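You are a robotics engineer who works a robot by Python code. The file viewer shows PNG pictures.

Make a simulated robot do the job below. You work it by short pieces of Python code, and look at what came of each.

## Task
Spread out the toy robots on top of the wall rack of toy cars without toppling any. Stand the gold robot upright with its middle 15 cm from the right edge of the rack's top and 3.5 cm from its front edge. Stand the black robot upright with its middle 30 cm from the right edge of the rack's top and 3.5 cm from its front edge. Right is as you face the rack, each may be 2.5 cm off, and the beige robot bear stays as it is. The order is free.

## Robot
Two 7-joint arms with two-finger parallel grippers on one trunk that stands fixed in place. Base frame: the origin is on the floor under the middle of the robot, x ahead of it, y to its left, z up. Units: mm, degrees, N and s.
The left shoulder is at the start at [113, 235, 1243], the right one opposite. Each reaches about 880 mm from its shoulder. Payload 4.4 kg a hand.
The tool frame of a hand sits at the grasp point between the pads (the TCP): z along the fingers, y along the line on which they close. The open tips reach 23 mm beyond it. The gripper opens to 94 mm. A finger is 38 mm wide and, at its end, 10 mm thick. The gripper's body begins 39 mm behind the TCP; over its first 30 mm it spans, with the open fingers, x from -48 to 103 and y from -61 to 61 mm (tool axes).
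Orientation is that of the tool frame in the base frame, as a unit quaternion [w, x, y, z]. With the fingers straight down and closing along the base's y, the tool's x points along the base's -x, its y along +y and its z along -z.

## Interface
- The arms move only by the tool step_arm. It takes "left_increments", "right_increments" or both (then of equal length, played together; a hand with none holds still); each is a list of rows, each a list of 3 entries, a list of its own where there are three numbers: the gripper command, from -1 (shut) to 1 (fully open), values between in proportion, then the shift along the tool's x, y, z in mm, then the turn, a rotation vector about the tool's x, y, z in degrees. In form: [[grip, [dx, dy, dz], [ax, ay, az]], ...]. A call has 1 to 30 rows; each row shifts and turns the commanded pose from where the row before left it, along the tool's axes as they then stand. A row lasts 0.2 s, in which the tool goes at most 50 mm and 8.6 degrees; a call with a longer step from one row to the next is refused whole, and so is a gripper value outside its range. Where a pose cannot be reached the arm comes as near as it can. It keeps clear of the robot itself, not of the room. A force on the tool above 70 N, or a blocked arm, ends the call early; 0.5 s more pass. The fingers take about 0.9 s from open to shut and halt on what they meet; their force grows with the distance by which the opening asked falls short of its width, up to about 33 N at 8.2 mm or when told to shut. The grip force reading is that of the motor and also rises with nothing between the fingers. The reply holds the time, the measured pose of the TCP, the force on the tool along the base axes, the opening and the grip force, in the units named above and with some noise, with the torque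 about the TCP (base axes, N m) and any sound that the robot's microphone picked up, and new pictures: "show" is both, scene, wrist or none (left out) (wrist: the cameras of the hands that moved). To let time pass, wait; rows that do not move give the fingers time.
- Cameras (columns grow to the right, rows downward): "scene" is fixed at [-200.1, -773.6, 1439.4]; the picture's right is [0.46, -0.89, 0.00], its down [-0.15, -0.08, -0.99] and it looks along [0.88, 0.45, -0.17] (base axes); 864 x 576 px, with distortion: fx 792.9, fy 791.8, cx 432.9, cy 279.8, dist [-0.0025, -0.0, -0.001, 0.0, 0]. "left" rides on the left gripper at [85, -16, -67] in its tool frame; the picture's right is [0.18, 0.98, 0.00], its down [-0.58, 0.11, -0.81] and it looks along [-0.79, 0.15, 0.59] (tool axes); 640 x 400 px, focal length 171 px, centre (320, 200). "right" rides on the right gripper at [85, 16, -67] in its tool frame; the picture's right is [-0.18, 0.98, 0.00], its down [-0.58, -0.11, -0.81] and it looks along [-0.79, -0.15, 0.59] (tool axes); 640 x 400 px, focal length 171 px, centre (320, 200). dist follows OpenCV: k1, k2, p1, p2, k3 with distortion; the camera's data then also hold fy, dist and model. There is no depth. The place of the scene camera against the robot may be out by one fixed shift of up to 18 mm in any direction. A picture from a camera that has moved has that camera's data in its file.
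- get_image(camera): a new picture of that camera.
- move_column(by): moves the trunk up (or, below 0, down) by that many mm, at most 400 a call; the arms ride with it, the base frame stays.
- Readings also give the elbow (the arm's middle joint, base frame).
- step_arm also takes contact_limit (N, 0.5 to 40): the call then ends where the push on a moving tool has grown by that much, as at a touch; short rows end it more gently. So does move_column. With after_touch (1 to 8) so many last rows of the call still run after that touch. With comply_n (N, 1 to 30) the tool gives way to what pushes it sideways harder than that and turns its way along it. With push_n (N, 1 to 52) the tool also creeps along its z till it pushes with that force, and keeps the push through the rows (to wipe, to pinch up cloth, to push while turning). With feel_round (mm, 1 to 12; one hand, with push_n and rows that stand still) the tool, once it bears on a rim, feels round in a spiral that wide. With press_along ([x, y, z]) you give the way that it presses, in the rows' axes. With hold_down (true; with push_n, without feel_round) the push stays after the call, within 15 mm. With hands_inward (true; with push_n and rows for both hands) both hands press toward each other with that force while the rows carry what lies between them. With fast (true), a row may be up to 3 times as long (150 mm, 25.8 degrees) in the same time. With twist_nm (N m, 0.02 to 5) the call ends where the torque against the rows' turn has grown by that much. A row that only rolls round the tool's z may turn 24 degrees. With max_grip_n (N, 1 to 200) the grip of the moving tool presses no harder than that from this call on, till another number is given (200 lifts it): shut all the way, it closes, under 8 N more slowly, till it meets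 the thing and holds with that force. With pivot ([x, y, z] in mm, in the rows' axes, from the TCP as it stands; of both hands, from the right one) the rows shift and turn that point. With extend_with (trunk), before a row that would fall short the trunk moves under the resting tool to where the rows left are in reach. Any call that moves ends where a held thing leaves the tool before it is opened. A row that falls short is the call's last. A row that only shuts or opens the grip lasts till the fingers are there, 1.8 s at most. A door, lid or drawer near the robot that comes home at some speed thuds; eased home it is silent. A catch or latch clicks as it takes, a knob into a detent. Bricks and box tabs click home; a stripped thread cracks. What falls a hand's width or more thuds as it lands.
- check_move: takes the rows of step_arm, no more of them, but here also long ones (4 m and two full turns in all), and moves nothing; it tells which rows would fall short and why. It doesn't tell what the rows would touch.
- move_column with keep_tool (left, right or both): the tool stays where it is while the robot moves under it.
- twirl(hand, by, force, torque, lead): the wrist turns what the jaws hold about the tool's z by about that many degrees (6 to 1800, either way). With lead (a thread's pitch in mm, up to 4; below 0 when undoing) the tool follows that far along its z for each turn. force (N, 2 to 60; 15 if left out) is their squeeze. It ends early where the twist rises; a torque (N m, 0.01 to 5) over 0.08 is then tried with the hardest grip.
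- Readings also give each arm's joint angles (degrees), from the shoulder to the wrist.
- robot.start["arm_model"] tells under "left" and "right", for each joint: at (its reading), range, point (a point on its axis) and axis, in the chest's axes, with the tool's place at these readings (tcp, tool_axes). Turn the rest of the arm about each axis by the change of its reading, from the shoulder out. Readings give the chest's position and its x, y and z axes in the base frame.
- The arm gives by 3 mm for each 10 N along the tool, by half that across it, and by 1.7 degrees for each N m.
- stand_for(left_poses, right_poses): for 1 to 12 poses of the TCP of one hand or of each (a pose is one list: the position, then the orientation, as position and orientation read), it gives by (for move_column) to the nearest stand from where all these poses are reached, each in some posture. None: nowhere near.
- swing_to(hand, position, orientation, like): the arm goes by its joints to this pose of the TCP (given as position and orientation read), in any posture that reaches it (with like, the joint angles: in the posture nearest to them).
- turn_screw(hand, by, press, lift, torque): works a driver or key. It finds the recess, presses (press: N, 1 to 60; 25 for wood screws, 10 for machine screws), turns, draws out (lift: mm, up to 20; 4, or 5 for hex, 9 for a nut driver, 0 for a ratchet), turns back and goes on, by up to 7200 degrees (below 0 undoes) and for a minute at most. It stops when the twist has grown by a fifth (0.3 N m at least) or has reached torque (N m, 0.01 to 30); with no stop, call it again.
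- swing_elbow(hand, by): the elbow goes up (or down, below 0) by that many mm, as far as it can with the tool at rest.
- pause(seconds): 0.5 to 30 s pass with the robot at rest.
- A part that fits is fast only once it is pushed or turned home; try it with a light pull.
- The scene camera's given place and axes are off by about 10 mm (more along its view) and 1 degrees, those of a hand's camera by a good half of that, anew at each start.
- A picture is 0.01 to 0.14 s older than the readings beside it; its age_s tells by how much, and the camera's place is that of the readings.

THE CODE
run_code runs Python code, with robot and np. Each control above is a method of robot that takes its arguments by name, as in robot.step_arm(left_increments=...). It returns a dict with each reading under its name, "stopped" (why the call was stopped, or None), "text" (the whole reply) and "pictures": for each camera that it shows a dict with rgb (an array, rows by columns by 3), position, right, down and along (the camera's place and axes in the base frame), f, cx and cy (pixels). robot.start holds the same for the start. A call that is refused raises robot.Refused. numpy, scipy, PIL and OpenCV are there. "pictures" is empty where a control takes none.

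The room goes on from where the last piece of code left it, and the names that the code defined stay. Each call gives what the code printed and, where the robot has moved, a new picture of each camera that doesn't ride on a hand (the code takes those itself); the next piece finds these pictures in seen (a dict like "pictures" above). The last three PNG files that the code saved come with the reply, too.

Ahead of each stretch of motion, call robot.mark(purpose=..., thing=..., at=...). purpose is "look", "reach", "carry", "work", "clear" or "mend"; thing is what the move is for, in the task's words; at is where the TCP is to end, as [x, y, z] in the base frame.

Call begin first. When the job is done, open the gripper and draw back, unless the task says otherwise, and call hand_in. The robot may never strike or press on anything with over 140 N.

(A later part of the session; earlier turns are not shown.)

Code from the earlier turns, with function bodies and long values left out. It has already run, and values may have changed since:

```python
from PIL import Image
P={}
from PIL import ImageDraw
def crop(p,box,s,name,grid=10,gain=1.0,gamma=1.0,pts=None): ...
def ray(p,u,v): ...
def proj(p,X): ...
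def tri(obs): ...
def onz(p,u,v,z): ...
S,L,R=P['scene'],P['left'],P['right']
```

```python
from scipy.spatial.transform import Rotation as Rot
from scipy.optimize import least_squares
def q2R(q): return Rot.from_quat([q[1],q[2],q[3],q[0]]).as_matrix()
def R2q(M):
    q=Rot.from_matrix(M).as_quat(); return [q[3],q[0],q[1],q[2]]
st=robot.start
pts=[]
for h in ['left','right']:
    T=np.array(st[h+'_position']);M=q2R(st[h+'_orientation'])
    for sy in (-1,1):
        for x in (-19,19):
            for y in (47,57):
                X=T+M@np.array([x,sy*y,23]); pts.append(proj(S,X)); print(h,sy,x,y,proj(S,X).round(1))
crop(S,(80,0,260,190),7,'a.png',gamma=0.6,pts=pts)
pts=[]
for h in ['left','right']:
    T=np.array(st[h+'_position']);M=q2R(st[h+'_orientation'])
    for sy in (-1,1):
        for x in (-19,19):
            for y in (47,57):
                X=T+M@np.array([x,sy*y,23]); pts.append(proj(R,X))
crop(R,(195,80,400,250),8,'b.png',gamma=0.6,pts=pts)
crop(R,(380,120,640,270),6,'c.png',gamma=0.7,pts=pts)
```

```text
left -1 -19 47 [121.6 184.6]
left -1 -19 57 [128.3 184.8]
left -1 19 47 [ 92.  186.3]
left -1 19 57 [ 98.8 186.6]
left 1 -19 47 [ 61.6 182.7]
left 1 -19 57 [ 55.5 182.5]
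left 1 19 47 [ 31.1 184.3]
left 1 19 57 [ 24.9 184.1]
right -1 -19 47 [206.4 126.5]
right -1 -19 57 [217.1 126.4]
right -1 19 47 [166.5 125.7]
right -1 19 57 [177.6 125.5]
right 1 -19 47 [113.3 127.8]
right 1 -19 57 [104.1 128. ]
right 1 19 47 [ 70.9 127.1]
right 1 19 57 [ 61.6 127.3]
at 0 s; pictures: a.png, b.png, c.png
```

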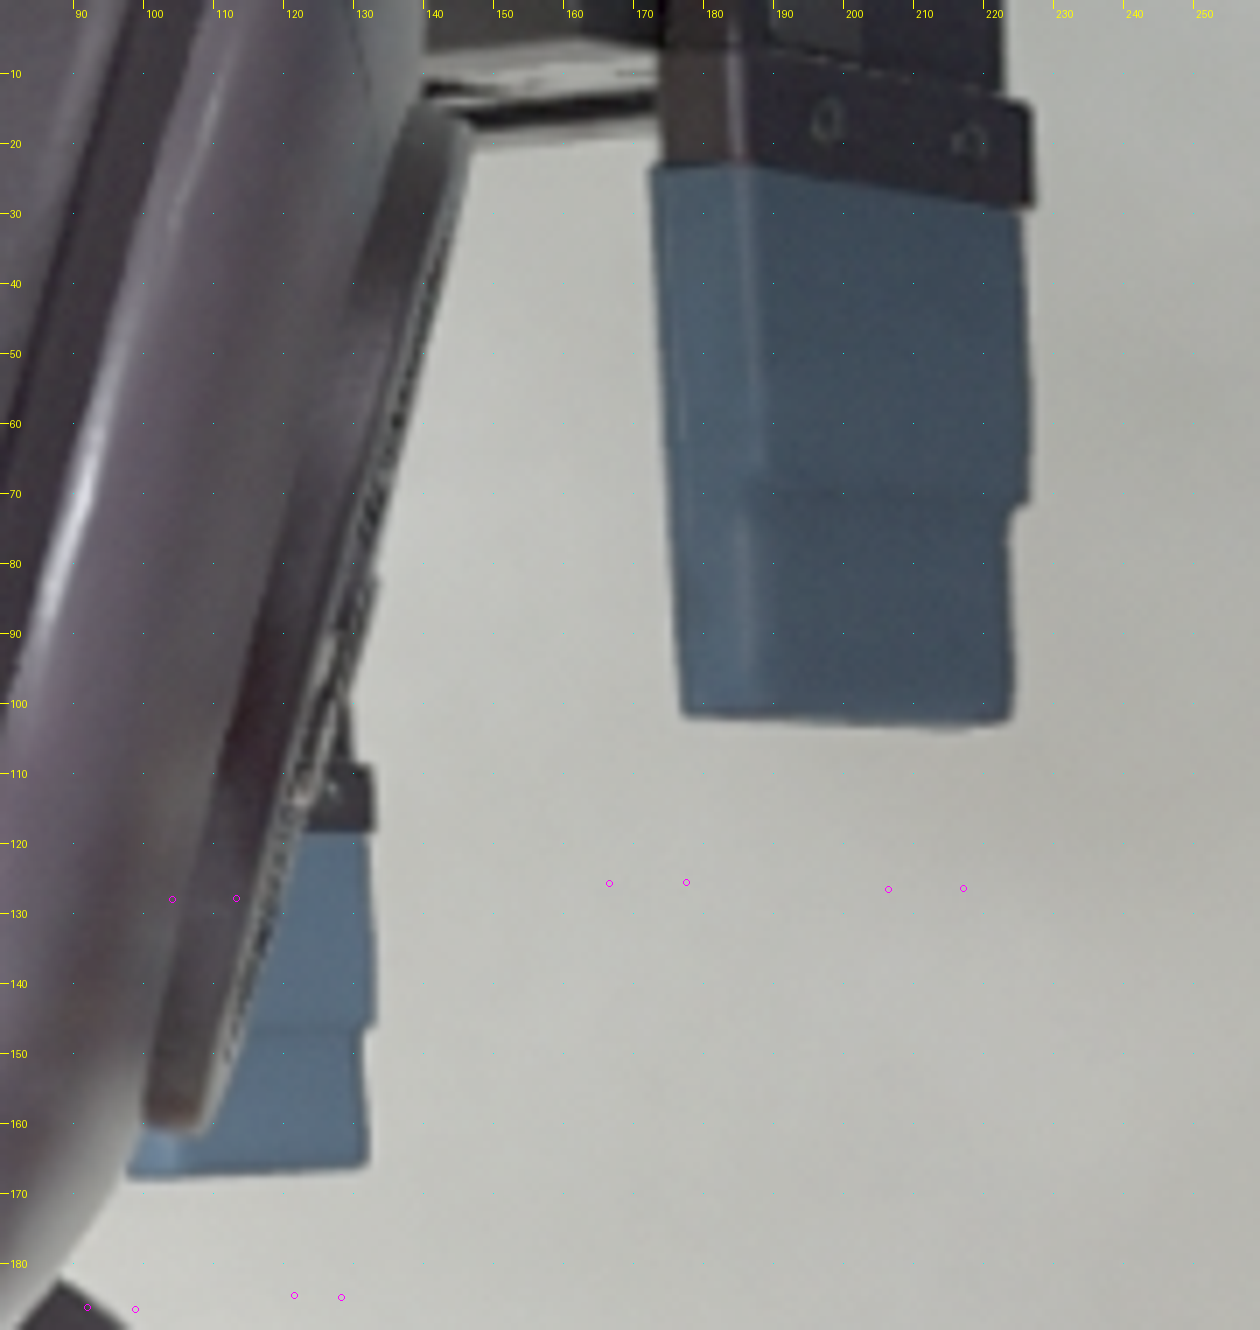

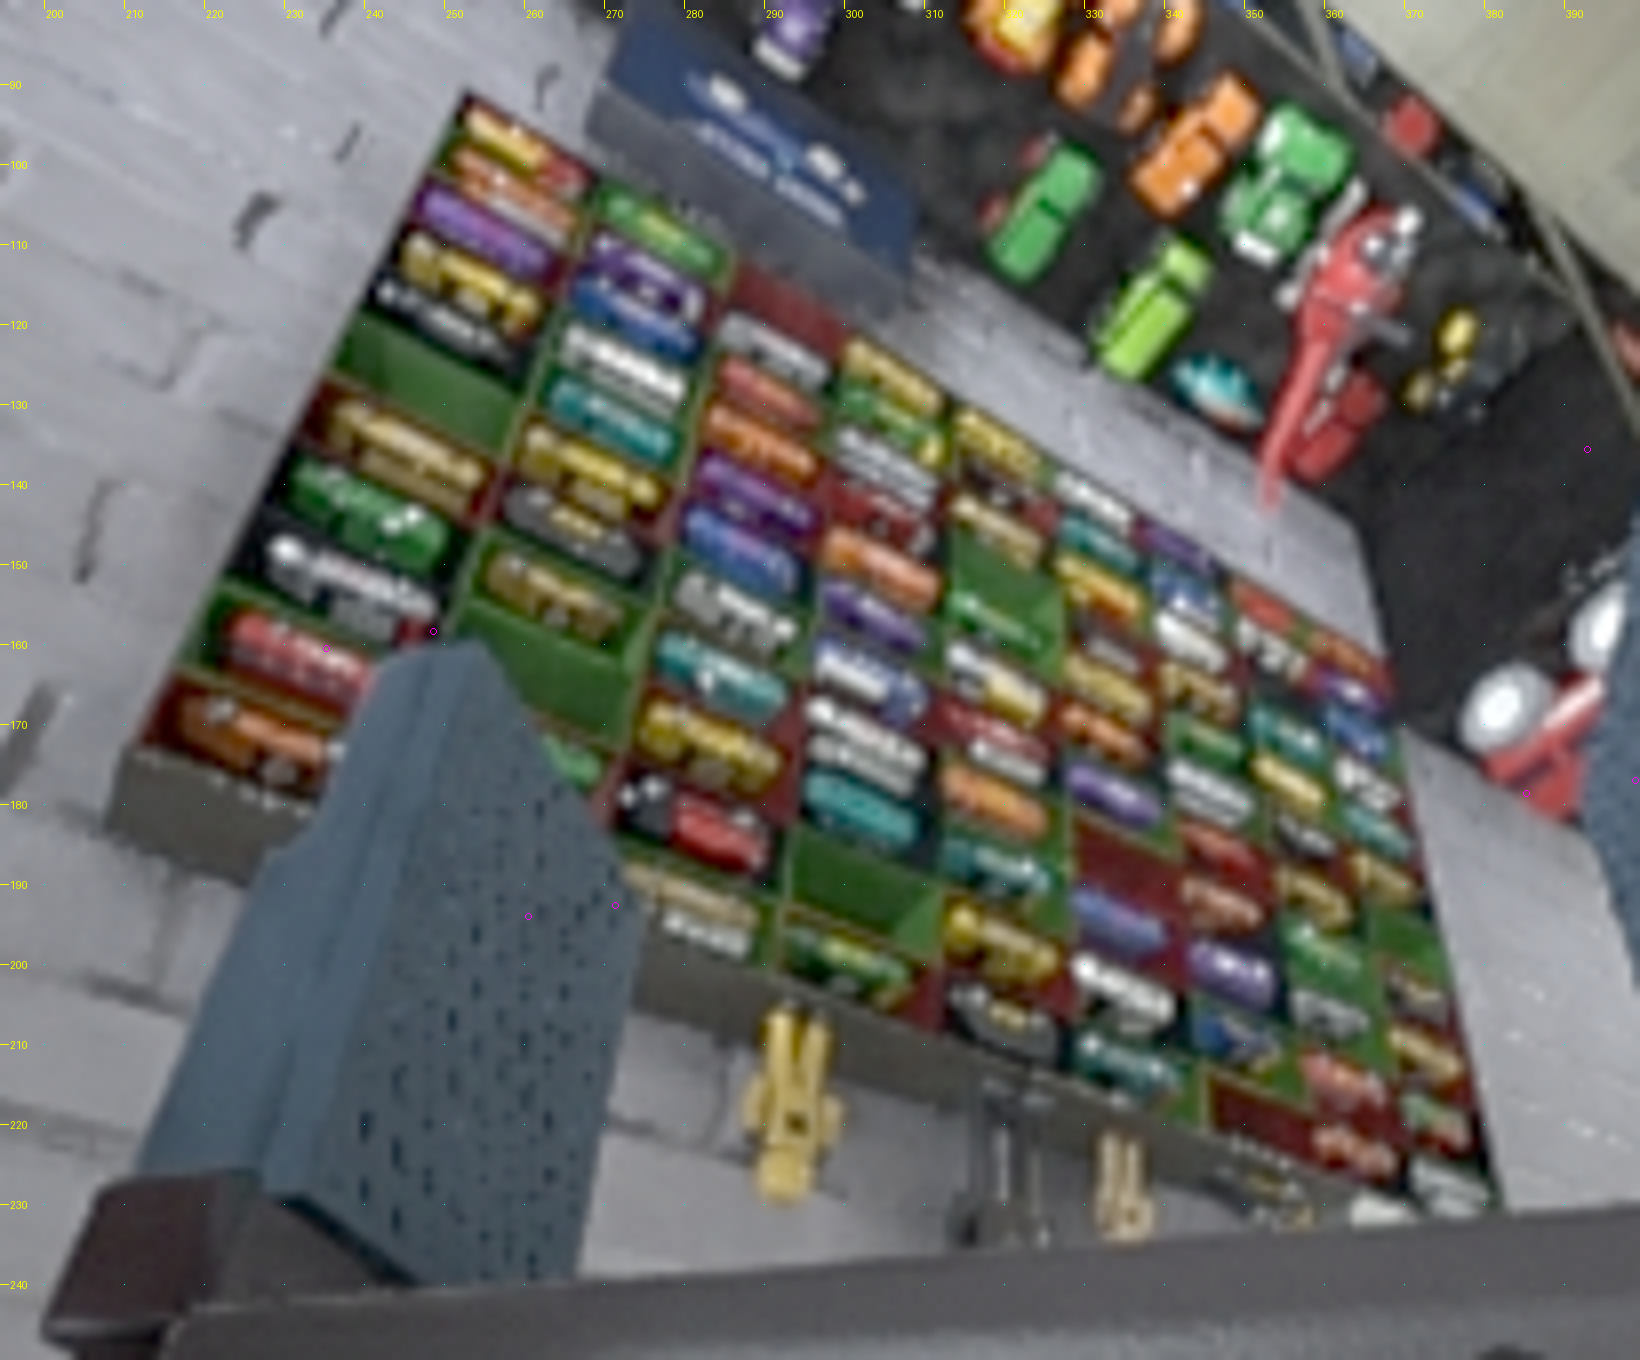

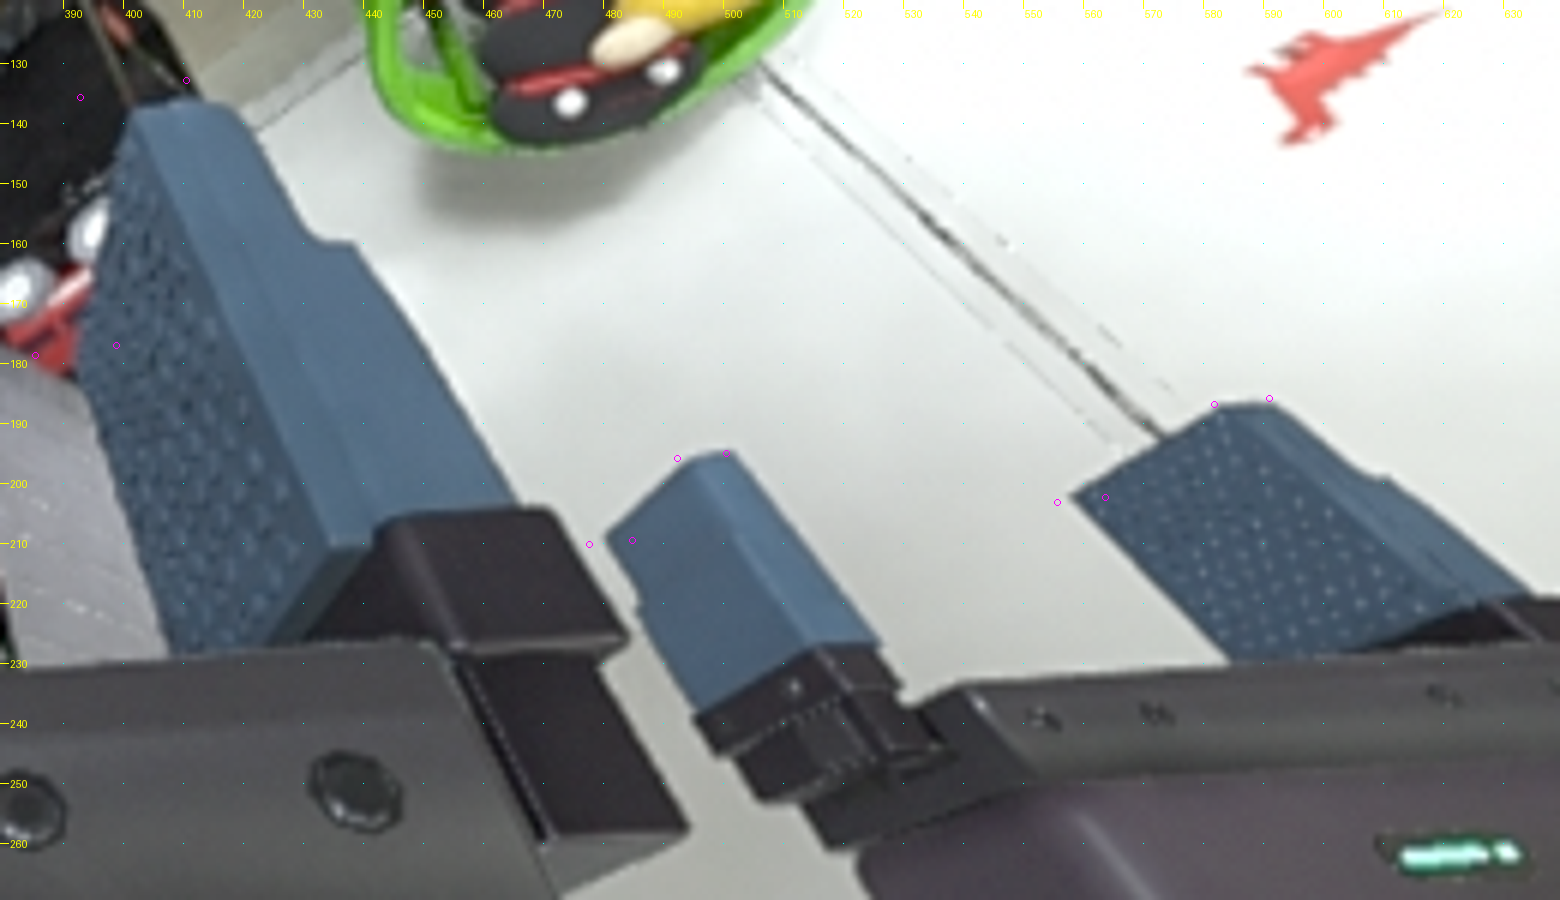

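```python
def pose(r,h): return np.array(r[h+'_position'],float),q2R(r[h+'_orientation'])
def corr(p,c):
    B=np.stack([p['right'],p['down'],p['along']],1)
    B2=B@Rot.from_rotvec(np.radians(c[3:6])).as_matrix()
    q=dict(p);q['position']=np.array(p['position'])+B@c[:3];q['right'],q['down'],q['along']=B2.T
    return q
views={'S':('scene',S),'L':('left',L),'R':('right',R)}
G={'S':[(1,1,681.6,481.6),(1,2,678.1,533.8),(2,1,627.3,443.9),(2,2,624.7,491.9),(3,1,583.3,413.9),(3,2,581.7,458.1),(4,1,547.1,389.5),(4,2,546.1,429.5),(4,3,545.1,468.9),(5,1,516.9,368.7),(5,2,516.3,405.7),(5,3,515.7,441.9),(5,4,515.1,477.5),(6,1,491.1,350.7),(6,2,490.7,385.5),(6,3,490.3,419.9),(6,4,489.9,453.5),(7,1,468.9,335.5),(7,2,468.7,368.1),(8,1,449.9,322.7),(8,2,449.7,353.3),(9,1,433.3,311.3)],
'L':[(2,1,64.1,117.6),(2,2,84.1,105.9),(2,3,100.6,96.1),(2,4,116.2,87.5),(2,5,129.2,80.1),(1,2,15.9,66.6),(1,3,41.9,58.6),(1,4,63.1,51.2),(1,5,81.6,44.9),(3,1,121.2,147.8),(3,2,134.8,135.5),(3,3,146.2,124.9),(3,4,156.6,115.6),(3,5,165.9,107.5),(4,1,164.1,169.5),(4,2,173.8,157.8),(4,3,182.8,147.4),(4,4,189.8,138.1),(5,1,197.6,187.6),(5,2,204.5,175.8)],
'R':[(3,1,292.3,192.3),(3,2,293.3,183),(4,1,312,199.3),(4,2,312,190.8),(5,4,328.3,180.8),(0,11,252.8,90.5),(9,11,368.3,163),(0,1,216,163.3),(0,2,221.7,152.3),(2,2,272,174)]}
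PL,PR=pose(st,'left'),pose(st,'right')
# finger obs: view, pose, sx, y, u, v
F=[('R',PR,1,-47,254.5,160),('R',PR,-1,-47,274.8,192),('R',PR,1,47,401,138),('R',PR,-1,47,391.8,178.5),
('R',PL,-1,47,557.8,202),('R',PL,1,47,582,187),('R',PL,1,-47,501,194.3),('R',PL,-1,-56,480,209),
('S',PR,1,-47,176.8,102),('S',PR,-1,-56,224.3,102.8),('S',PL,1,-47,97.5,167.7),('S',PL,-1,-56,132.3,166),
('L',PL,1,-47,251.3,144.8),('L',PL,-1,-47,258.8,184.8),('L',PL,1,47,399.8,168.3),('L',PL,-1,47,375.8,199.8)]
# corners: view, back?, u, v
C=[('S',0,748,467.3),('S',1,808.3,457.5),('R',0,210,172.5),('R',1,207.3,183)]
# edge points of the top (view, back?, u, v)
E=[('S',0,684,431.5),('S',0,584,372),('S',0,428,281.5),('L',0,0,110.5),('L',0,45,130),('L',0,155,182),('L',1,0,130.5),('L',1,97,170),('L',1,160,196.5)]
free={'ghead':[('S',586.7,287.3),('L',86,198),('R',292.3,226.5)],'gchest':[('S',579.6,309),('L',96.3,188),('R',294,219.6)],
'bhead':[('S',546.3,239.3),('L',148,237)],'beyeR':[('S',541,239.3),('L',147,235.4)],'beyeL':[('S',537.5,238.3),('L',151.6,236.6)],
'gshR':[('S',593.5,303.8),('L',80.5,188.3)],'bshR':[('S',554,256),('L',139.7,226)],'bearchest':[('S',514.8,285.8),('R',335.7,231.4)]}
def rackf(r):
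    a=np.radians(r[3]);return np.array(r[:3]),np.array([np.cos(a),np.sin(a),0]),np.array([np.sin(a),-np.cos(a),0])
Z=np.array([0,0,1.])
def BA():
    global cc,rk,O,U,W,FP
    names=list(free)
    x0=np.r_[np.zeros(18),450,-720,1165,45, 2,6,0,95,48,62,17.5,23, np.concatenate([tri([(views[v][1],a,b) for v,a,b in free[n]])[0] for n in names])]
    def res(x,pr=False):
        c={'scene':x[:6],'left':x[6:12],'right':x[12:18]}
        V={k:corr(p,c[n]) for k,(n,p) in views.items()}
        O,U,W=rackf(x[18:22]);u0,w0,z0,pw,ph,D,hw,tz=x[22:30]
        out=[x[:3]/10,x[3:6]/0.8,x[6:9]/4,x[9:12]/.5,x[12:15]/4,x[15:18]/.5,[(hw-17.5)/1.5,(tz-23)/.7,(u0-2)/3,(w0-6)/3,z0/4]]
        for k in G:
            g=np.array(G[k]);X=O+np.outer(u0+g[:,0]*pw,U)+w0*W-np.outer(z0+g[:,1]*ph,Z)
            e=proj(V[k],X)-g[:,2:];out.append(e.ravel()/0.6)
            if pr: print(k,'grid rms',e.std().round(2),abs(e).max().round(1))
        for k,(T,M),sx,y,u,v in F:
            e=proj(V[k],T+M@[sx*hw,y,tz])-[u,v];out.append(e/1.2)
            if pr and abs(e).max()>1.5: print('F',k,sx,y,e.round(1))
        for k,b,u,v in C:
            e=proj(V[k],O+b*D*W)-[u,v];out.append(e/.7)
            if pr: print('C',k,e.round(1))
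        for k,b,u,v in E:
            o,d=ray(V[k],u,v);n=np.cross(U,O+b*D*W-o);n/=np.linalg.norm(n);e=(n@d)*V[k]['f']/(d@V[k]['along']);out.append([e/.8])
            if pr and abs(e)>1: print('E',k,b,round(e,1))
        for i,n in enumerate(names):
            for k,u,v in free[n]:
                e=proj(V[k],x[30+3*i:33+3*i])-[u,v];out.append(e/.8)
                if pr and abs(e).max()>1: print(n,k,e.round(1))
        return np.concatenate(out)
    s=least_squares(res,x0,loss='soft_l1');x=s.x;res(x,True)
    sd=np.sqrt(np.diag(np.linalg.inv(s.jac.T@s.jac)))
    cc={'scene':x[:6],'left':x[6:12],'right':x[12:18]};rk=x[18:30];O,U,W=rackf(rk)
    print({k:v.round(2) for k,v in cc.items()});print('rack',rk.round(1),sd[18:30].round(1))
    FP={}
    for i,n in enumerate(names):
        X=x[30+3*i:33+3*i];FP[n]=X;print(n,X.round(1),'uwz',toR(X),sd[30+3*i:33+3*i].round(1))
def toR(X): d=np.array(X)-O;return np.array([d@U,d@W,d[2]]).round(1)
def frR(u,w,z): return O+u*U+w*W+z*Z
np.set_printoptions(suppress=True,linewidth=160)
BA()
```

```text
S grid rms 0.24 0.7
L grid rms 0.34 0.8
R grid rms 0.43 1.1
C S [-0.4  0.1]
C S [0.2 0.5]
C R [-0.2  0.6]
C R [0.  0.6]
E L 0 1.6
E L 1 -2.0
{'scene': array([-8.08,  9.8 ,  1.11, -0.62,  0.1 ,  0.03]), 'left': array([-5.75, -3.41,  3.62,  0.38, -0.16,  0.26]), 'right': array([-4.72, -2.  ,  0.58, -0.85,  0.33, -0.14])}
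rack [ 455.2 -719.2 1160.3   44.9    1.3    8.6    1.3   95.7   54.4   61.6   18.    22.8] [3.1 3.6 3.3 0.2 1.4 1.4 0.9 0.7 0.5 1.2 0.4 0.7]
ghead [ 687.3 -513.9 1251.9] uwz [309.3  18.7  91.6] [3.8 2.5 2.6]
gchest [ 682.  -507.9 1226.3] uwz [309.8  10.7  66. ] [3.8 2.5 2.8]
bhead [ 789.8 -428.1 1291.1] uwz [442.5  30.3 130.9] [4.7 2.3 2.5]
beyeR [ 779.3 -424.3 1292. ] uwz [437.7  20.2 131.7] [4.6 2.3 2.5]
beyeL [ 785.6 -417.2 1292.1] uwz [447.2  19.7 131.8] [4.6 2.3 2.5]
gshR [ 675.3 -526.  1235.8] uwz [292.3  18.8  75.5] [3.8 2.6 2.7]
bshR [ 769.4 -445.9 1272.6] uwz [415.4  28.6 112.3] [4.5 2.3 2.6]
bearchest [ 839.9 -365.7 1214.2] uwz [522.   21.5  53.9] [9.2 3.3 3.5]
at 0 s; pictures: none, as the robot has not moved
```

```python
from scipy.spatial.transform import Slerp
from scipy.interpolate import CubicSpline
def toolR(t,up=False,yaw=0):
    t=np.radians(t);z=W*np.cos(t)-Z*np.sin(t);y=U*(-1 if up else 1)
    return Rot.from_rotvec(Z*np.radians(yaw)).as_matrix()@np.stack([np.cross(y,z),y,z],1)
def gcmd(w): return float(np.clip(w/94*2-1,-1,1))
def rows_from(T0,M0,poses,grips):
    rows=[]
    for (T,M),g in zip(poses,grips):
        rows.append([float(g),(M0.T@(T-T0)).tolist(),np.degrees(Rot.from_matrix(M0.T@M).as_rotvec()).tolist()]);T0,M0=T,M
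    return rows
def ease(n):
    s=np.arange(1,n+1)/n;return 0.5-0.5*np.cos(np.pi*s)
def bez(Ps,s):
    Ps=[np.array(p,float) for p in Ps]
    while len(Ps)>1: Ps=[a*(1-s)+b*s for a,b in zip(Ps,Ps[1:])]
    return Ps[0]
def path(T0,M0,ctrl,M1,n):
    sl=Slerp([0,1],Rot.from_matrix([M0,M1]))
    return [(bez([T0]+ctrl,s),sl(min(1,s)).as_matrix()) for s in ease(n)]
T0,M0=PR
for up in (False,True):
    M1=toolR(12,up)
    print('angle',np.degrees(Rot.from_matrix(M0.T@M1).magnitude()))
    ps=path(T0,M0,[frR(309,-180,135),frR(309,-65,112)],M1,20)
    ps+=[(frR(*a),M1) for a in [(309,10,104),(309,10,125),(150,24,125),(150,24,104),(150,-50,115),(442,-50,150),(442,20,143),(300,24,143),(300,-120,170)]]
    r=robot.check_move(right_increments=rows_from(T0,M0,ps,[0.3]*len(ps)))
    print(up,r['text'])
```

```text
angle 88.11447295076694
False right hand would fall short: row 26, 27 (row 26: joint 1, 2 at its end (1 is at the shoulder); short by 4.0 mm and 0.0 degrees; another posture of the arm reaches the last pose; with extend_with the robot looks for a place from which the rows are in reach)
angle 145.30817364978506
True right hand would fall short: row 8, 9, 10, 11, 12, 13, 14, 15, 16, 17, 18, 19, 20, 21, 22, 23, 24, 25, 26, 27, 28, 29 (row 8: joint 6, 7 at its end (1 is at the shoulder); short by 29.0 mm and 7.0 degrees; another posture of the arm reaches the last pose; with extend_with the robot looks for a place from which the rows are in reach)
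at 0 s; pictures: scene
```

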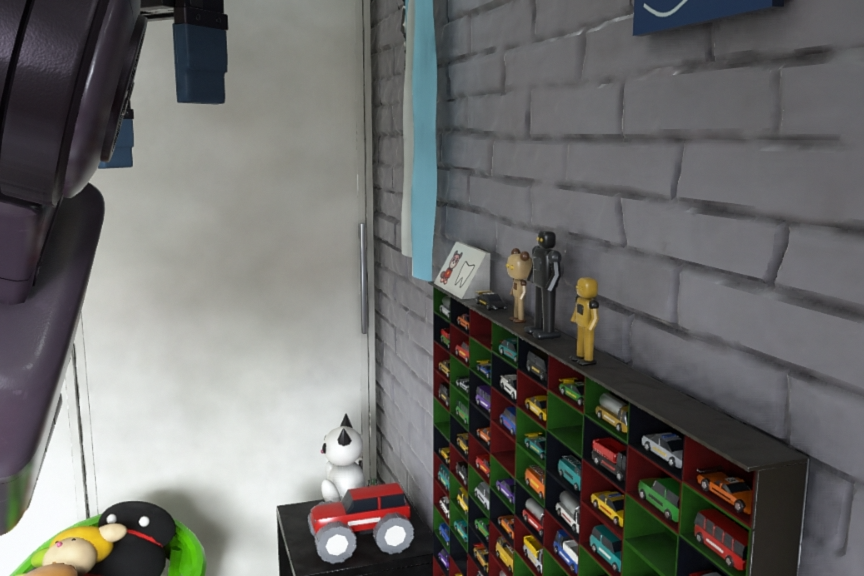

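```python
AM=st['arm_model']['right']
def fk(q,chest=None,full=False):
    cp,ca=chest if chest else (np.array(st['chest position']),np.array(st['chest axes']).T)
    Rm=np.eye(3);t=np.zeros(3);pts=[]
    for i in range(7):
        p=np.array(AM['point'][i]);a=np.array(AM['axis'][i]);a=a/np.linalg.norm(a)
        pts.append(cp+ca@(Rm@p+t))
        Ri=Rot.from_rotvec(a*np.radians(q[i]-AM['at'][i])).as_matrix()
        t=t+Rm@(p-Ri@p);Rm=Rm@Ri
    T=cp+ca@(Rm@np.array(AM['tcp'])+t);M=ca@Rm@np.array(AM['tool_axes']).T
    return (T,M,pts) if full else (T,M)
print(fk(AM['at']))
lo,hi=np.array(AM['range']).T
def ik(T,M,q0,wt=0.002):
    def f(q):
        a,b=fk(q);return np.r_[a-T,np.degrees(Rot.from_matrix(M.T@b).as_rotvec())*3,(q-q0)*wt]
    s=least_squares(f,np.clip(q0,lo+.1,hi-.1),bounds=(lo,hi));return s.x,np.linalg.norm(s.fun[:6])
M1=toolR(12)
ps=path(T0,M0,[frR(309,-180,135),frR(309,-65,112)],M1,20)
ps+=[(frR(*a),M1) for a in [(309,10,104),(309,10,125),(150,24,125),(150,24,104),(150,-50,115),(300,-50,140),(442,-50,150),(442,20,143),(300,24,143),(300,-120,170)]]
q=np.array(AM['at'])
for T,M in ps:
    q,e=ik(T,M,q,0.02);print(q.round(0),round(e,1),fk(q,full=True)[2][3].round(0))
rng=np.random.default_rng(0)
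for k in range(10):
    q,e=ik(frR(442,20,143),M1,lo+(hi-lo)*rng.random(7));print('alt',q.round(0),round(e,1),fk(q,full=True)[2][3].round(0))
print(robot.stand_for(right_poses=[list(T)+R2q(M) for T,M in ps[19:]])['text'])
```

```text
(array([ 219.90244, -320.7    , 1473.59517]), array([[-0.99995955, -0.00036195,  0.0016116 ],
       [-0.0003    ,  1.        , -0.0017    ],
       [-0.0016116 , -0.00166395, -0.99995955]]))
[  59.  141.    2.  116.  -21.  114. -142.] 0.0 [ -21. -498. 1463.]
[  59.  141.    2.  117.  -23.  112. -142.] 0.0 [ -16. -499. 1463.]
[  57.  140.    2.  118.  -27.  109. -142.] 0.0 [  -9. -502. 1464.]
[  55.  139.    1.  119.  -32.  104. -141.] 0.0 [  -1. -504. 1466.]
[  52.  139.    1.  121.  -37.   99. -140.] 0.0 [  10. -505. 1469.]
[  48.  138.    1.  122.  -44.   92. -138.] 0.0 [  22. -505. 1474.]
[  43.  138.    1.  123.  -51.   85. -135.] 0.0 [  36. -502. 1480.]
[  37.  139.    1.  124.  -59.   77. -131.] 0.0 [  51. -496. 1489.]
[  30.  140.    2.  124.  -67.   69. -125.] 0.0 [  69. -487. 1499.]
[  23.  142.    3.  124.  -76.   62. -117.] 0.0 [  90. -475. 1510.]
[  15.  144.    4.  123.  -86.   57. -107.] 0.0 [ 113. -462. 1519.]
[  9. 146.   5. 122. -97.  54. -96.] 0.0 [ 137. -452. 1523.]
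[   2.  147.    7.  120. -107.   54.  -85.] 0.0 [ 161. -446. 1522.]
[  -4.  147.   10.  119. -116.   56.  -76.] 0.0 [ 183. -446. 1516.]
[  -9.  147.   12.  117. -123.   59.  -69.] 0.0 [ 201. -446. 1509.]
[ -13.  147.   14.  116. -128.   61.  -64.] 0.0 [ 216. -447. 1503.]
[ -16.  147.   15.  114. -132.   64.  -61.] 0.0 [ 227. -447. 1497.]
[ -19.  147.   16.  113. -134.   66.  -58.] 0.0 [ 234. -448. 1492.]
[ -20.  147.   17.  113. -136.   67.  -57.] 0.0 [ 239. -449. 1489.]
[ -20.  147.   17.  112. -136.   67.  -56.] 0.0 [ 240. -449. 1488.]
[ -30.  147.   20.   98. -138.   58.  -59.] 0.0 [ 270. -454. 1464.]
[ -28.  147.   20.   98. -136.   58.  -62.] 0.0 [ 262. -454. 1470.]
[   1.  138.  -16.  108. -149.   46.  -58.] 0.0 [ 159. -500. 1480.]
[  -1.  136.  -14.  108. -151.   48.  -56.] 0.0 [ 164. -510. 1469.]
[  11.  143.  -24.  123. -150.   53.  -51.] 0.0 [ 128. -479. 1505.]
[ -16.  147.   14.  110. -134.   63.  -60.] 0.0 [ 227. -448. 1496.]
[ -66.  147.   83.   89. -146.   84.  -85.] 2.6 [ 339. -466. 1367.]
[ -66.  147.   78.   79. -145.   70.  -86.] 15.9 [ 339. -467. 1364.]
[ -65.  129.   77.   93. -148.   71.  -87.] 0.0 [ 252. -542. 1362.]
[ -58.  125.   81.  118. -144.   93.  -85.] 0.0 [ 222. -552. 1375.]
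alt [ 108.   27.   14.    2.  121.   74. -120.] 118.5 [ 475. -262. 1339.]
alt [  85.   66.  -56.   86. -164.   87. -104.] 0.0 [ 387. -495. 1260.]
alt [ 134.    0.  135.   85.  -11.   -2. -107.] 0.0 [ 417.  -80. 1398.]
alt [-66. 147.  78.  79.  35. -70.  93.] 16.0 [ 339. -467. 1364.]
alt [ 136.    2.  139.   85. -126.    3.    5.] 0.0 [ 413.  -88. 1412.]
alt [ -66.  147.   78.   79. -145.   70.  -86.] 15.9 [ 339. -467. 1364.]
alt [  85.   66.  -56.   86. -164.   87. -104.] 0.0 [ 387. -495. 1260.]
alt [ 113.   70. -100.   86. -147.   78.  -85.] 0.0 [ 369. -478. 1371.]
alt [ 107.   71.  -90.   86. -150.   80.  -88.] 0.0 [ 372. -486. 1348.]
alt [  76.    3.   39.   85.  128.   63. -172.] 0.0 [ 459. -191. 1088.]
by: 0.0
at 0 s; pictures: scene
```

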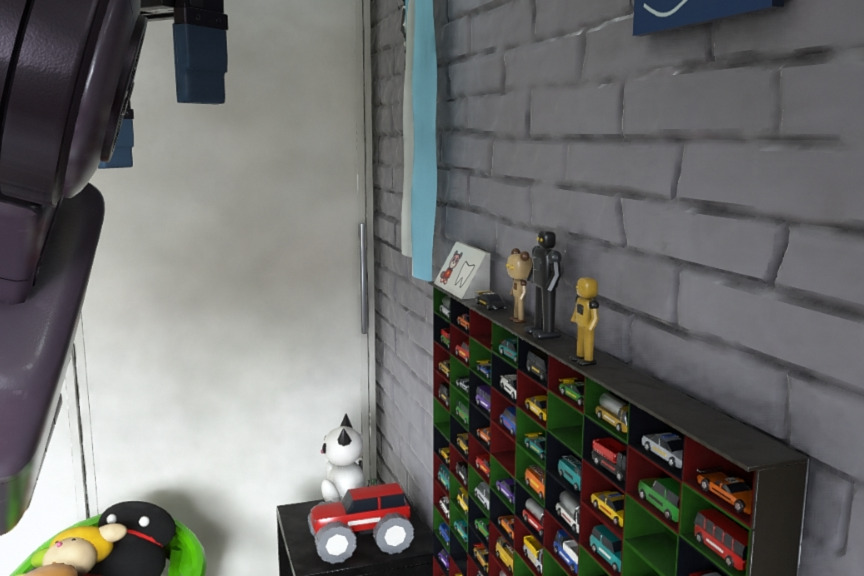

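```python
q0=np.array(AM['at'])
seq=[(309,-65,112),(309,10,104),(150,24,104),(150,-50,115),(300,-50,140),(442,-50,150),(442,20,143),(300,24,143),(300,-120,170)]
for up,like in [(False,[95,90,-60,110,-135,75,-70]),(True,[75,80,-35,110,15,-75,-90])]:
    M1=toolR(10,up);q=np.array(like,float);print('up',up)
    for k,a in enumerate(seq):
        q,e=ik(frR(*a),M1,q,0.02);print(a,q.round(0),round(e,1),fk(q,full=True)[2][3].round(0))
        if k==0:q1=q.copy()
    Te=fk(q1)[0]
    for s in np.linspace(0,1,11):
        T,M,p=fk(q0+(q1-q0)*s,full=True);d=(Te-T0)/np.linalg.norm(Te-T0)
        print('  ',round(s,1),T.round(0),toR(T),M[:,2].round(2),'off',np.linalg.norm(np.cross(T-T0,d)).round(0))
```

```text
up False
(309, -65, 112) [  89.   92.  -73.  119. -157.   91.  -85.] 0.0 [ 258. -574. 1320.]
(309, 10, 104) [  87.   90.  -74.  106. -159.   80.  -87.] 0.0 [ 270. -571. 1311.]
(150, 24, 104) [  83.  112.  -79.  113. -158.   62.  -84.] 0.0 [ 132. -597. 1343.]
(150, -50, 115) [  85.  118.  -77.  126. -156.   71.  -83.] 0.0 [  95. -593. 1353.]
(300, -50, 140) [  93.   94.  -75.  116. -154.   88.  -88.] 0.0 [ 248. -575. 1332.]
(442, -50, 150) [  99.   72.  -76.   99. -156.   94.  -91.] 0.0 [ 370. -499. 1323.]
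(442, 20, 143) [  97.   70.  -77.   87. -157.   83.  -93.] 0.0 [ 377. -494. 1314.]
(300, 24, 143) [  94.   91.  -77.  103. -155.   77.  -91.] 0.0 [ 263. -570. 1328.]
(300, -120, 170) [  99.   94.  -74.  126. -149.   99.  -88.] 0.0 [ 243. -572. 1347.]
   0.0 [ 220. -321. 1474.] [ 114.9 -448.2  313.3] [ 0. -0. -1.] off 2.0
   0.1 [ 264. -369. 1455.] [ 112.2 -382.6  294.3] [ 0.09 -0.05 -0.99] off 35.0
   0.2 [ 308. -413. 1431.] [ 112.3 -320.3  271.1] [ 0.15 -0.13 -0.98] off 62.0
   0.3 [ 352. -451. 1405.] [ 116.2 -262.5  245.2] [ 0.21 -0.22 -0.95] off 84.0
   0.4 [ 395. -482. 1379.] [ 124.9 -210.3  218.4] [ 0.25 -0.33 -0.91] off 100.0
   0.5 [ 437. -504. 1353.] [ 139.3 -164.7  192.3] [ 0.3  -0.44 -0.85] off 107.0
   0.6 [ 479. -517. 1329.] [ 159.9 -126.4  168.7] [ 0.35 -0.55 -0.76] off 106.0
   0.7 [ 520. -519. 1309.] [187.4 -96.2 148.7] [ 0.41 -0.64 -0.65] off 95.0
   0.8 [ 559. -509. 1293.] [221.8 -75.  132.8] [ 0.5  -0.7  -0.51] off 73.0
   0.9 [ 596. -488. 1281.] [262.7 -64.2 120.8] [ 0.59 -0.73 -0.35] off 42.0
   1.0 [ 628. -455. 1272.] [309. -65. 112.] [ 0.7  -0.7  -0.17] off 0.0
up True
(309, -65, 112) [ 66.  86. -44. 118.  18. -95. -95.] 0.0 [ 267. -581. 1260.]
(309, 10, 104) [ 66.  85. -45. 105.  17. -84. -98.] 0.0 [ 276. -578. 1250.]
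(150, 24, 104) [ 58. 112. -54. 112.  23. -62. -83.] 0.0 [ 132. -595. 1348.]
(150, -50, 115) [ 60. 119. -54. 126.  26. -69. -79.] 0.0 [  96. -584. 1376.]
(300, -50, 140) [ 77.  91. -54. 116.  23. -91. -94.] 0.0 [ 255. -581. 1297.]
(442, -50, 150) [ 88.  69. -60.  99.  17. -97. -99.] 0.0 [ 380. -501. 1276.]
(442, 20, 143) [  87.   67.  -60.   86.   16.  -86. -101.] 0.0 [ 385. -496. 1270.]
(300, 24, 143) [ 80.  89. -59. 102.  23. -80. -97.] 0.0 [ 268. -575. 1297.]
(300, -120, 170) [  84.   92.  -55.  126.   29. -102.  -93.] 0.0 [ 253. -577. 1318.]
   0.0 [ 220. -321. 1474.] [ 114.9 -448.2  313.3] [ 0. -0. -1.] off 2.0
   0.1 [ 279. -294. 1468.] [ 175.6 -425.5  307.5] [ 0.16  0.36 -0.92] off 45.0
   0.2 [ 335. -271. 1480.] [ 231.2 -401.8  319.9] [ 0.29  0.66 -0.7 ] off 93.0
   0.3 [ 391. -263. 1503.] [ 276.2 -368.2  342.4] [ 0.42  0.82 -0.38] off 138.0
   0.4 [ 447. -274. 1524.] [ 308.6 -320.4  363.3] [ 0.55  0.83 -0.06] off 173.0
   0.5 [ 504. -303. 1531.] [ 328.7 -259.9  370.9] [0.69 0.69 0.21] off 195.0
   0.6 [ 558. -343. 1517.] [ 338.7 -193.6  356.6] [0.83 0.43 0.35] off 197.0
   0.7 [ 603. -385. 1478.] [ 340.5 -131.8  317.5] [0.93 0.12 0.35] off 177.0
   0.8 [ 632. -422. 1417.] [335.6 -85.3 257.1] [ 0.95 -0.2   0.23] off 133.0
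   0.9 [ 641. -446. 1345.] [324.8 -62.  184.5] [ 0.88 -0.48  0.03] off 71.0
   1.0 [ 628. -455. 1272.] [309. -65. 112.] [ 0.7  -0.7  -0.17] off 0.0
at 0 s; pictures: none, as the robot has not moved
```

```python
M1=toolR(10,True)
for like in [[58,74,-32,118,5,-95,-97],[50,60,-22,118,-10,-95,-100],[45,45,-12,118,-25,-95,-100]]:
    q=np.array(like,float)
    for k,a in enumerate(seq):
        q,e=ik(frR(*a),M1,q,0.02)
        if k in(0,2,6):print(a,q.round(0),round(e,1),fk(q,full=True)[2][3].round(0))
        if k==0:q1=q.copy()
    Te=fk(q1)[0]
    for s in np.linspace(0.1,.9,5):
        T,M,p=fk(q0+(q1-q0)*s,full=True);d=(Te-T0)/np.linalg.norm(Te-T0)
        print('  ',round(s,1),T.round(0),toR(T),M[:,2].round(2),'off',np.linalg.norm(np.cross(T-T0,d)).round(0))
```

```text
(309, -65, 112) [  56.   81.  -30.  118.   14.  -97. -103.] 0.0 [ 276. -579. 1216.]
(150, 24, 104) [ 48. 113. -44. 112.  24. -62. -82.] 0.0 [ 132. -594. 1350.]
(442, 20, 143) [  84.   66.  -55.   86.   14.  -86. -103.] 0.0 [ 387. -495. 1256.]
   0.1 [ 281. -291. 1468.] [ 178.7 -426.   307.7] [ 0.16  0.36 -0.92] off 48.0
   0.3 [ 392. -255. 1505.] [ 283.  -373.1  344.5] [ 0.41  0.83 -0.38] off 145.0
   0.5 [ 502. -293. 1539.] [ 334.4 -268.4  378.7] [0.66 0.7  0.25] off 204.0
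   0.7 [ 600. -380. 1490.] [ 342.1 -137.8  329.6] [0.9  0.12 0.42] off 186.0
   0.9 [ 640. -446. 1352.] [324.1 -62.7 191.6] [ 0.87 -0.49  0.07] off 77.0
(309, -65, 112) [  49.   71.  -16.  117.    6.  -99. -114.] 0.0 [ 292. -563. 1153.]
(150, 24, 104) [  19.   73.   18.  110.   13.  -76. -125.] 0.0 [ 177. -600. 1119.]
(442, 20, 143) [  68.   48.  -19.   85.   -9.  -87. -127.] 0.0 [ 415. -446. 1139.]
   0.1 [ 283. -290. 1468.] [ 181.6 -425.6  307.8] [ 0.17  0.35 -0.92] off 50.0
   0.3 [ 393. -248. 1508.] [ 288.4 -377.4  347.5] [ 0.39  0.85 -0.36] off 152.0
   0.5 [ 498. -285. 1549.] [ 336.6 -277.3  389.2] [0.61 0.72 0.32] off 213.0
   0.7 [ 593. -378. 1506.] [ 339.2 -144.2  345.3] [0.84 0.11 0.53] off 197.0
   0.9 [ 638. -448. 1361.] [321.2 -63.1 200.3] [ 0.85 -0.51  0.13] off 84.0
(309, -65, 112) [  46.   60.   -6.  117.   -2. -100. -126.] 0.0 [ 311. -534. 1096.]
(150, 24, 104) [  23.   64.   22.  110.    9.  -78. -135.] 0.0 [ 203. -578. 1074.]
(442, 20, 143) [  67.   45.  -14.   85.  -13.  -87. -131.] 0.0 [ 420. -431. 1123.]
   0.1 [ 285. -289. 1468.] [ 183.1 -424.8  307.9] [ 0.18  0.35 -0.92] off 51.0
   0.3 [ 392. -245. 1511.] [ 290.4 -380.5  350.5] [ 0.38  0.86 -0.33] off 155.0
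   0.5 [ 490. -281. 1560.] [ 333.8 -285.2  399.3] [0.56 0.73 0.39] off 218.0
   0.7 [ 584. -379. 1520.] [ 331.1 -149.8  360. ] [0.77 0.09 0.63] off 205.0
   0.9 [ 634. -451. 1368.] [315.9 -63.3 208.1] [ 0.82 -0.54  0.18] off 89.0
at 0 s; pictures: none, as the robot has not moved
```

```python
MG=toolR(10,True)
Tp=frR(309,-80,128)
for like in [[49,71,-16,117,6,-99,-114],[56,81,-30,118,14,-97,-103],[66,86,-44,118,18,-95,-95],[76,90,-55,118,22,-93,-90]]:
    q1,e=ik(Tp,MG,np.array(like,float),0.02);d=(Tp-T0)/np.linalg.norm(Tp-T0)
    off=max(np.linalg.norm(np.cross(fk(q0+(q1-q0)*s)[0]-T0,d)) for s in np.linspace(0,1,41))
    print(q1.round(0),off)
    if off<196: break
robot.mark(purpose='reach',thing='gold robot',at=Tp.round(1).tolist())
r=robot.swing_to(hand='right',position=Tp.tolist(),orientation=R2q(MG),like=q1.tolist())
print(r['text'])
def snap():
    a=robot.get_image(camera='right');b=robot.get_image(camera='scene');return a['pictures']['right'],b['pictures']['scene']
R1,S1=snap();P1=pose(r,'right');print(toR(P1[0]))
Image.fromarray(R1['rgb']).resize((1280,800),Image.LANCZOS).save('a.png')
```

```text
[  51.   71.  -16.  119.    7. -102. -115.] 216.11875946018242
[  58.   81.  -29.  120.   15. -100. -104.] 206.76201057002754
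[ 68.  87. -43. 120.  20. -98. -96.] 197.53820896393592
[ 77.  90. -55. 121.  23. -96. -92.] 189.91649150410674
t: 6.4
left_position: [387.3, -43.2, 1416.9]
left_orientation: [0.0, -0.001, 1.0, -0.001]
left_contact_force: [0.2, -0.3, -0.2]
left_ft_torque: [0.0, 0.01, 0.0]
left_grip_width: 93.9
left_finger_force: 0.1
left_joint angles: [125.5, 38.1, -51.9, 99.3, -53.3, 110.2, -77.7]
left_elbow: [427.7, 272.5, 1442.6]
right_position: [617.6, -443.9, 1287.7]
right_orientation: [0.246, 0.709, -0.291, 0.594]
right_contact_force: [0.6, 0.8, 0.3]
right_ft_torque: [0.01, 0.03, -0.04]
right_grip_width: 94.1
right_finger_force: 0.1
right_joint angles: [84.3, 91.9, -63.9, 121.2, 24.3, -94.4, -88.9]
right_elbow: [259.0, -577.4, 1310.3]
trunk travel left (down, up): [-224.0, 164.0]
chest position: [70.8, -0.5, 1213.8]
chest axes: [[0.9876, 0.0001, -0.1572], [0.0, 1.0, 0.0001], [0.1572, -0.0001, 0.9876]]
[309.4 -80.1 127.4]
at 6 s; pictures: scene, a.png
```

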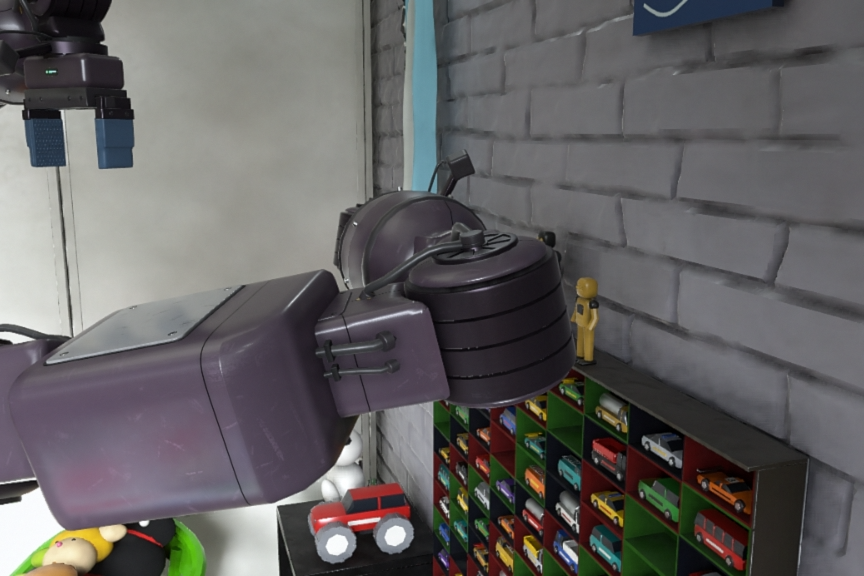

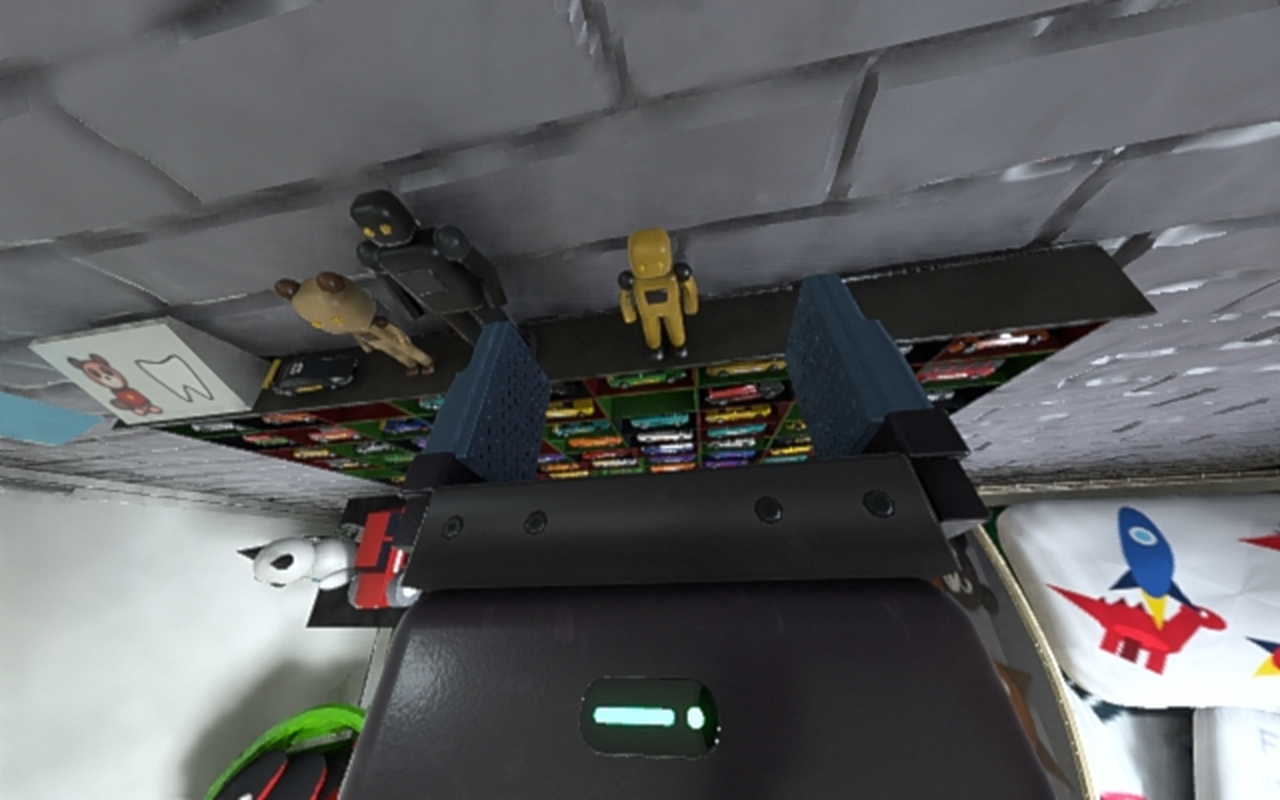

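```python
def gridpt(i,j): return O+(rk[4]+i*rk[7])*U+rk[5]*W-(rk[6]+j*rk[8])*Z
V=corr(R1,cc['right'])
pts=[proj(V,X) for X in FP.values()]+[proj(V,O),proj(V,O+rk[9]*W)]+[proj(V,gridpt(i,j)) for i in range(10) for j in (1,2,3)]
for n,X in FP.items(): print(n,proj(V,X).round(1))
crop(R1,(270,100,400,240),10,'a.png',gamma=0.55,pts=pts)
crop(R1,(120,85,280,215),9,'b.png',gamma=0.55,pts=pts)
crop(R1,(420,105,600,215),8,'c.png',gamma=0.55,pts=pts)
```

```text
ghead [326.3 128.9]
gchest [329.1 150.9]
bhead [189.7 110.5]
beyeR [190.2 115.8]
beyeL [181.5 117.8]
gshR [342.9 137.6]
bshR [225.8 122.5]
bearchest [185. 171.]
at 6 s; pictures: a.png, b.png, c.png
```

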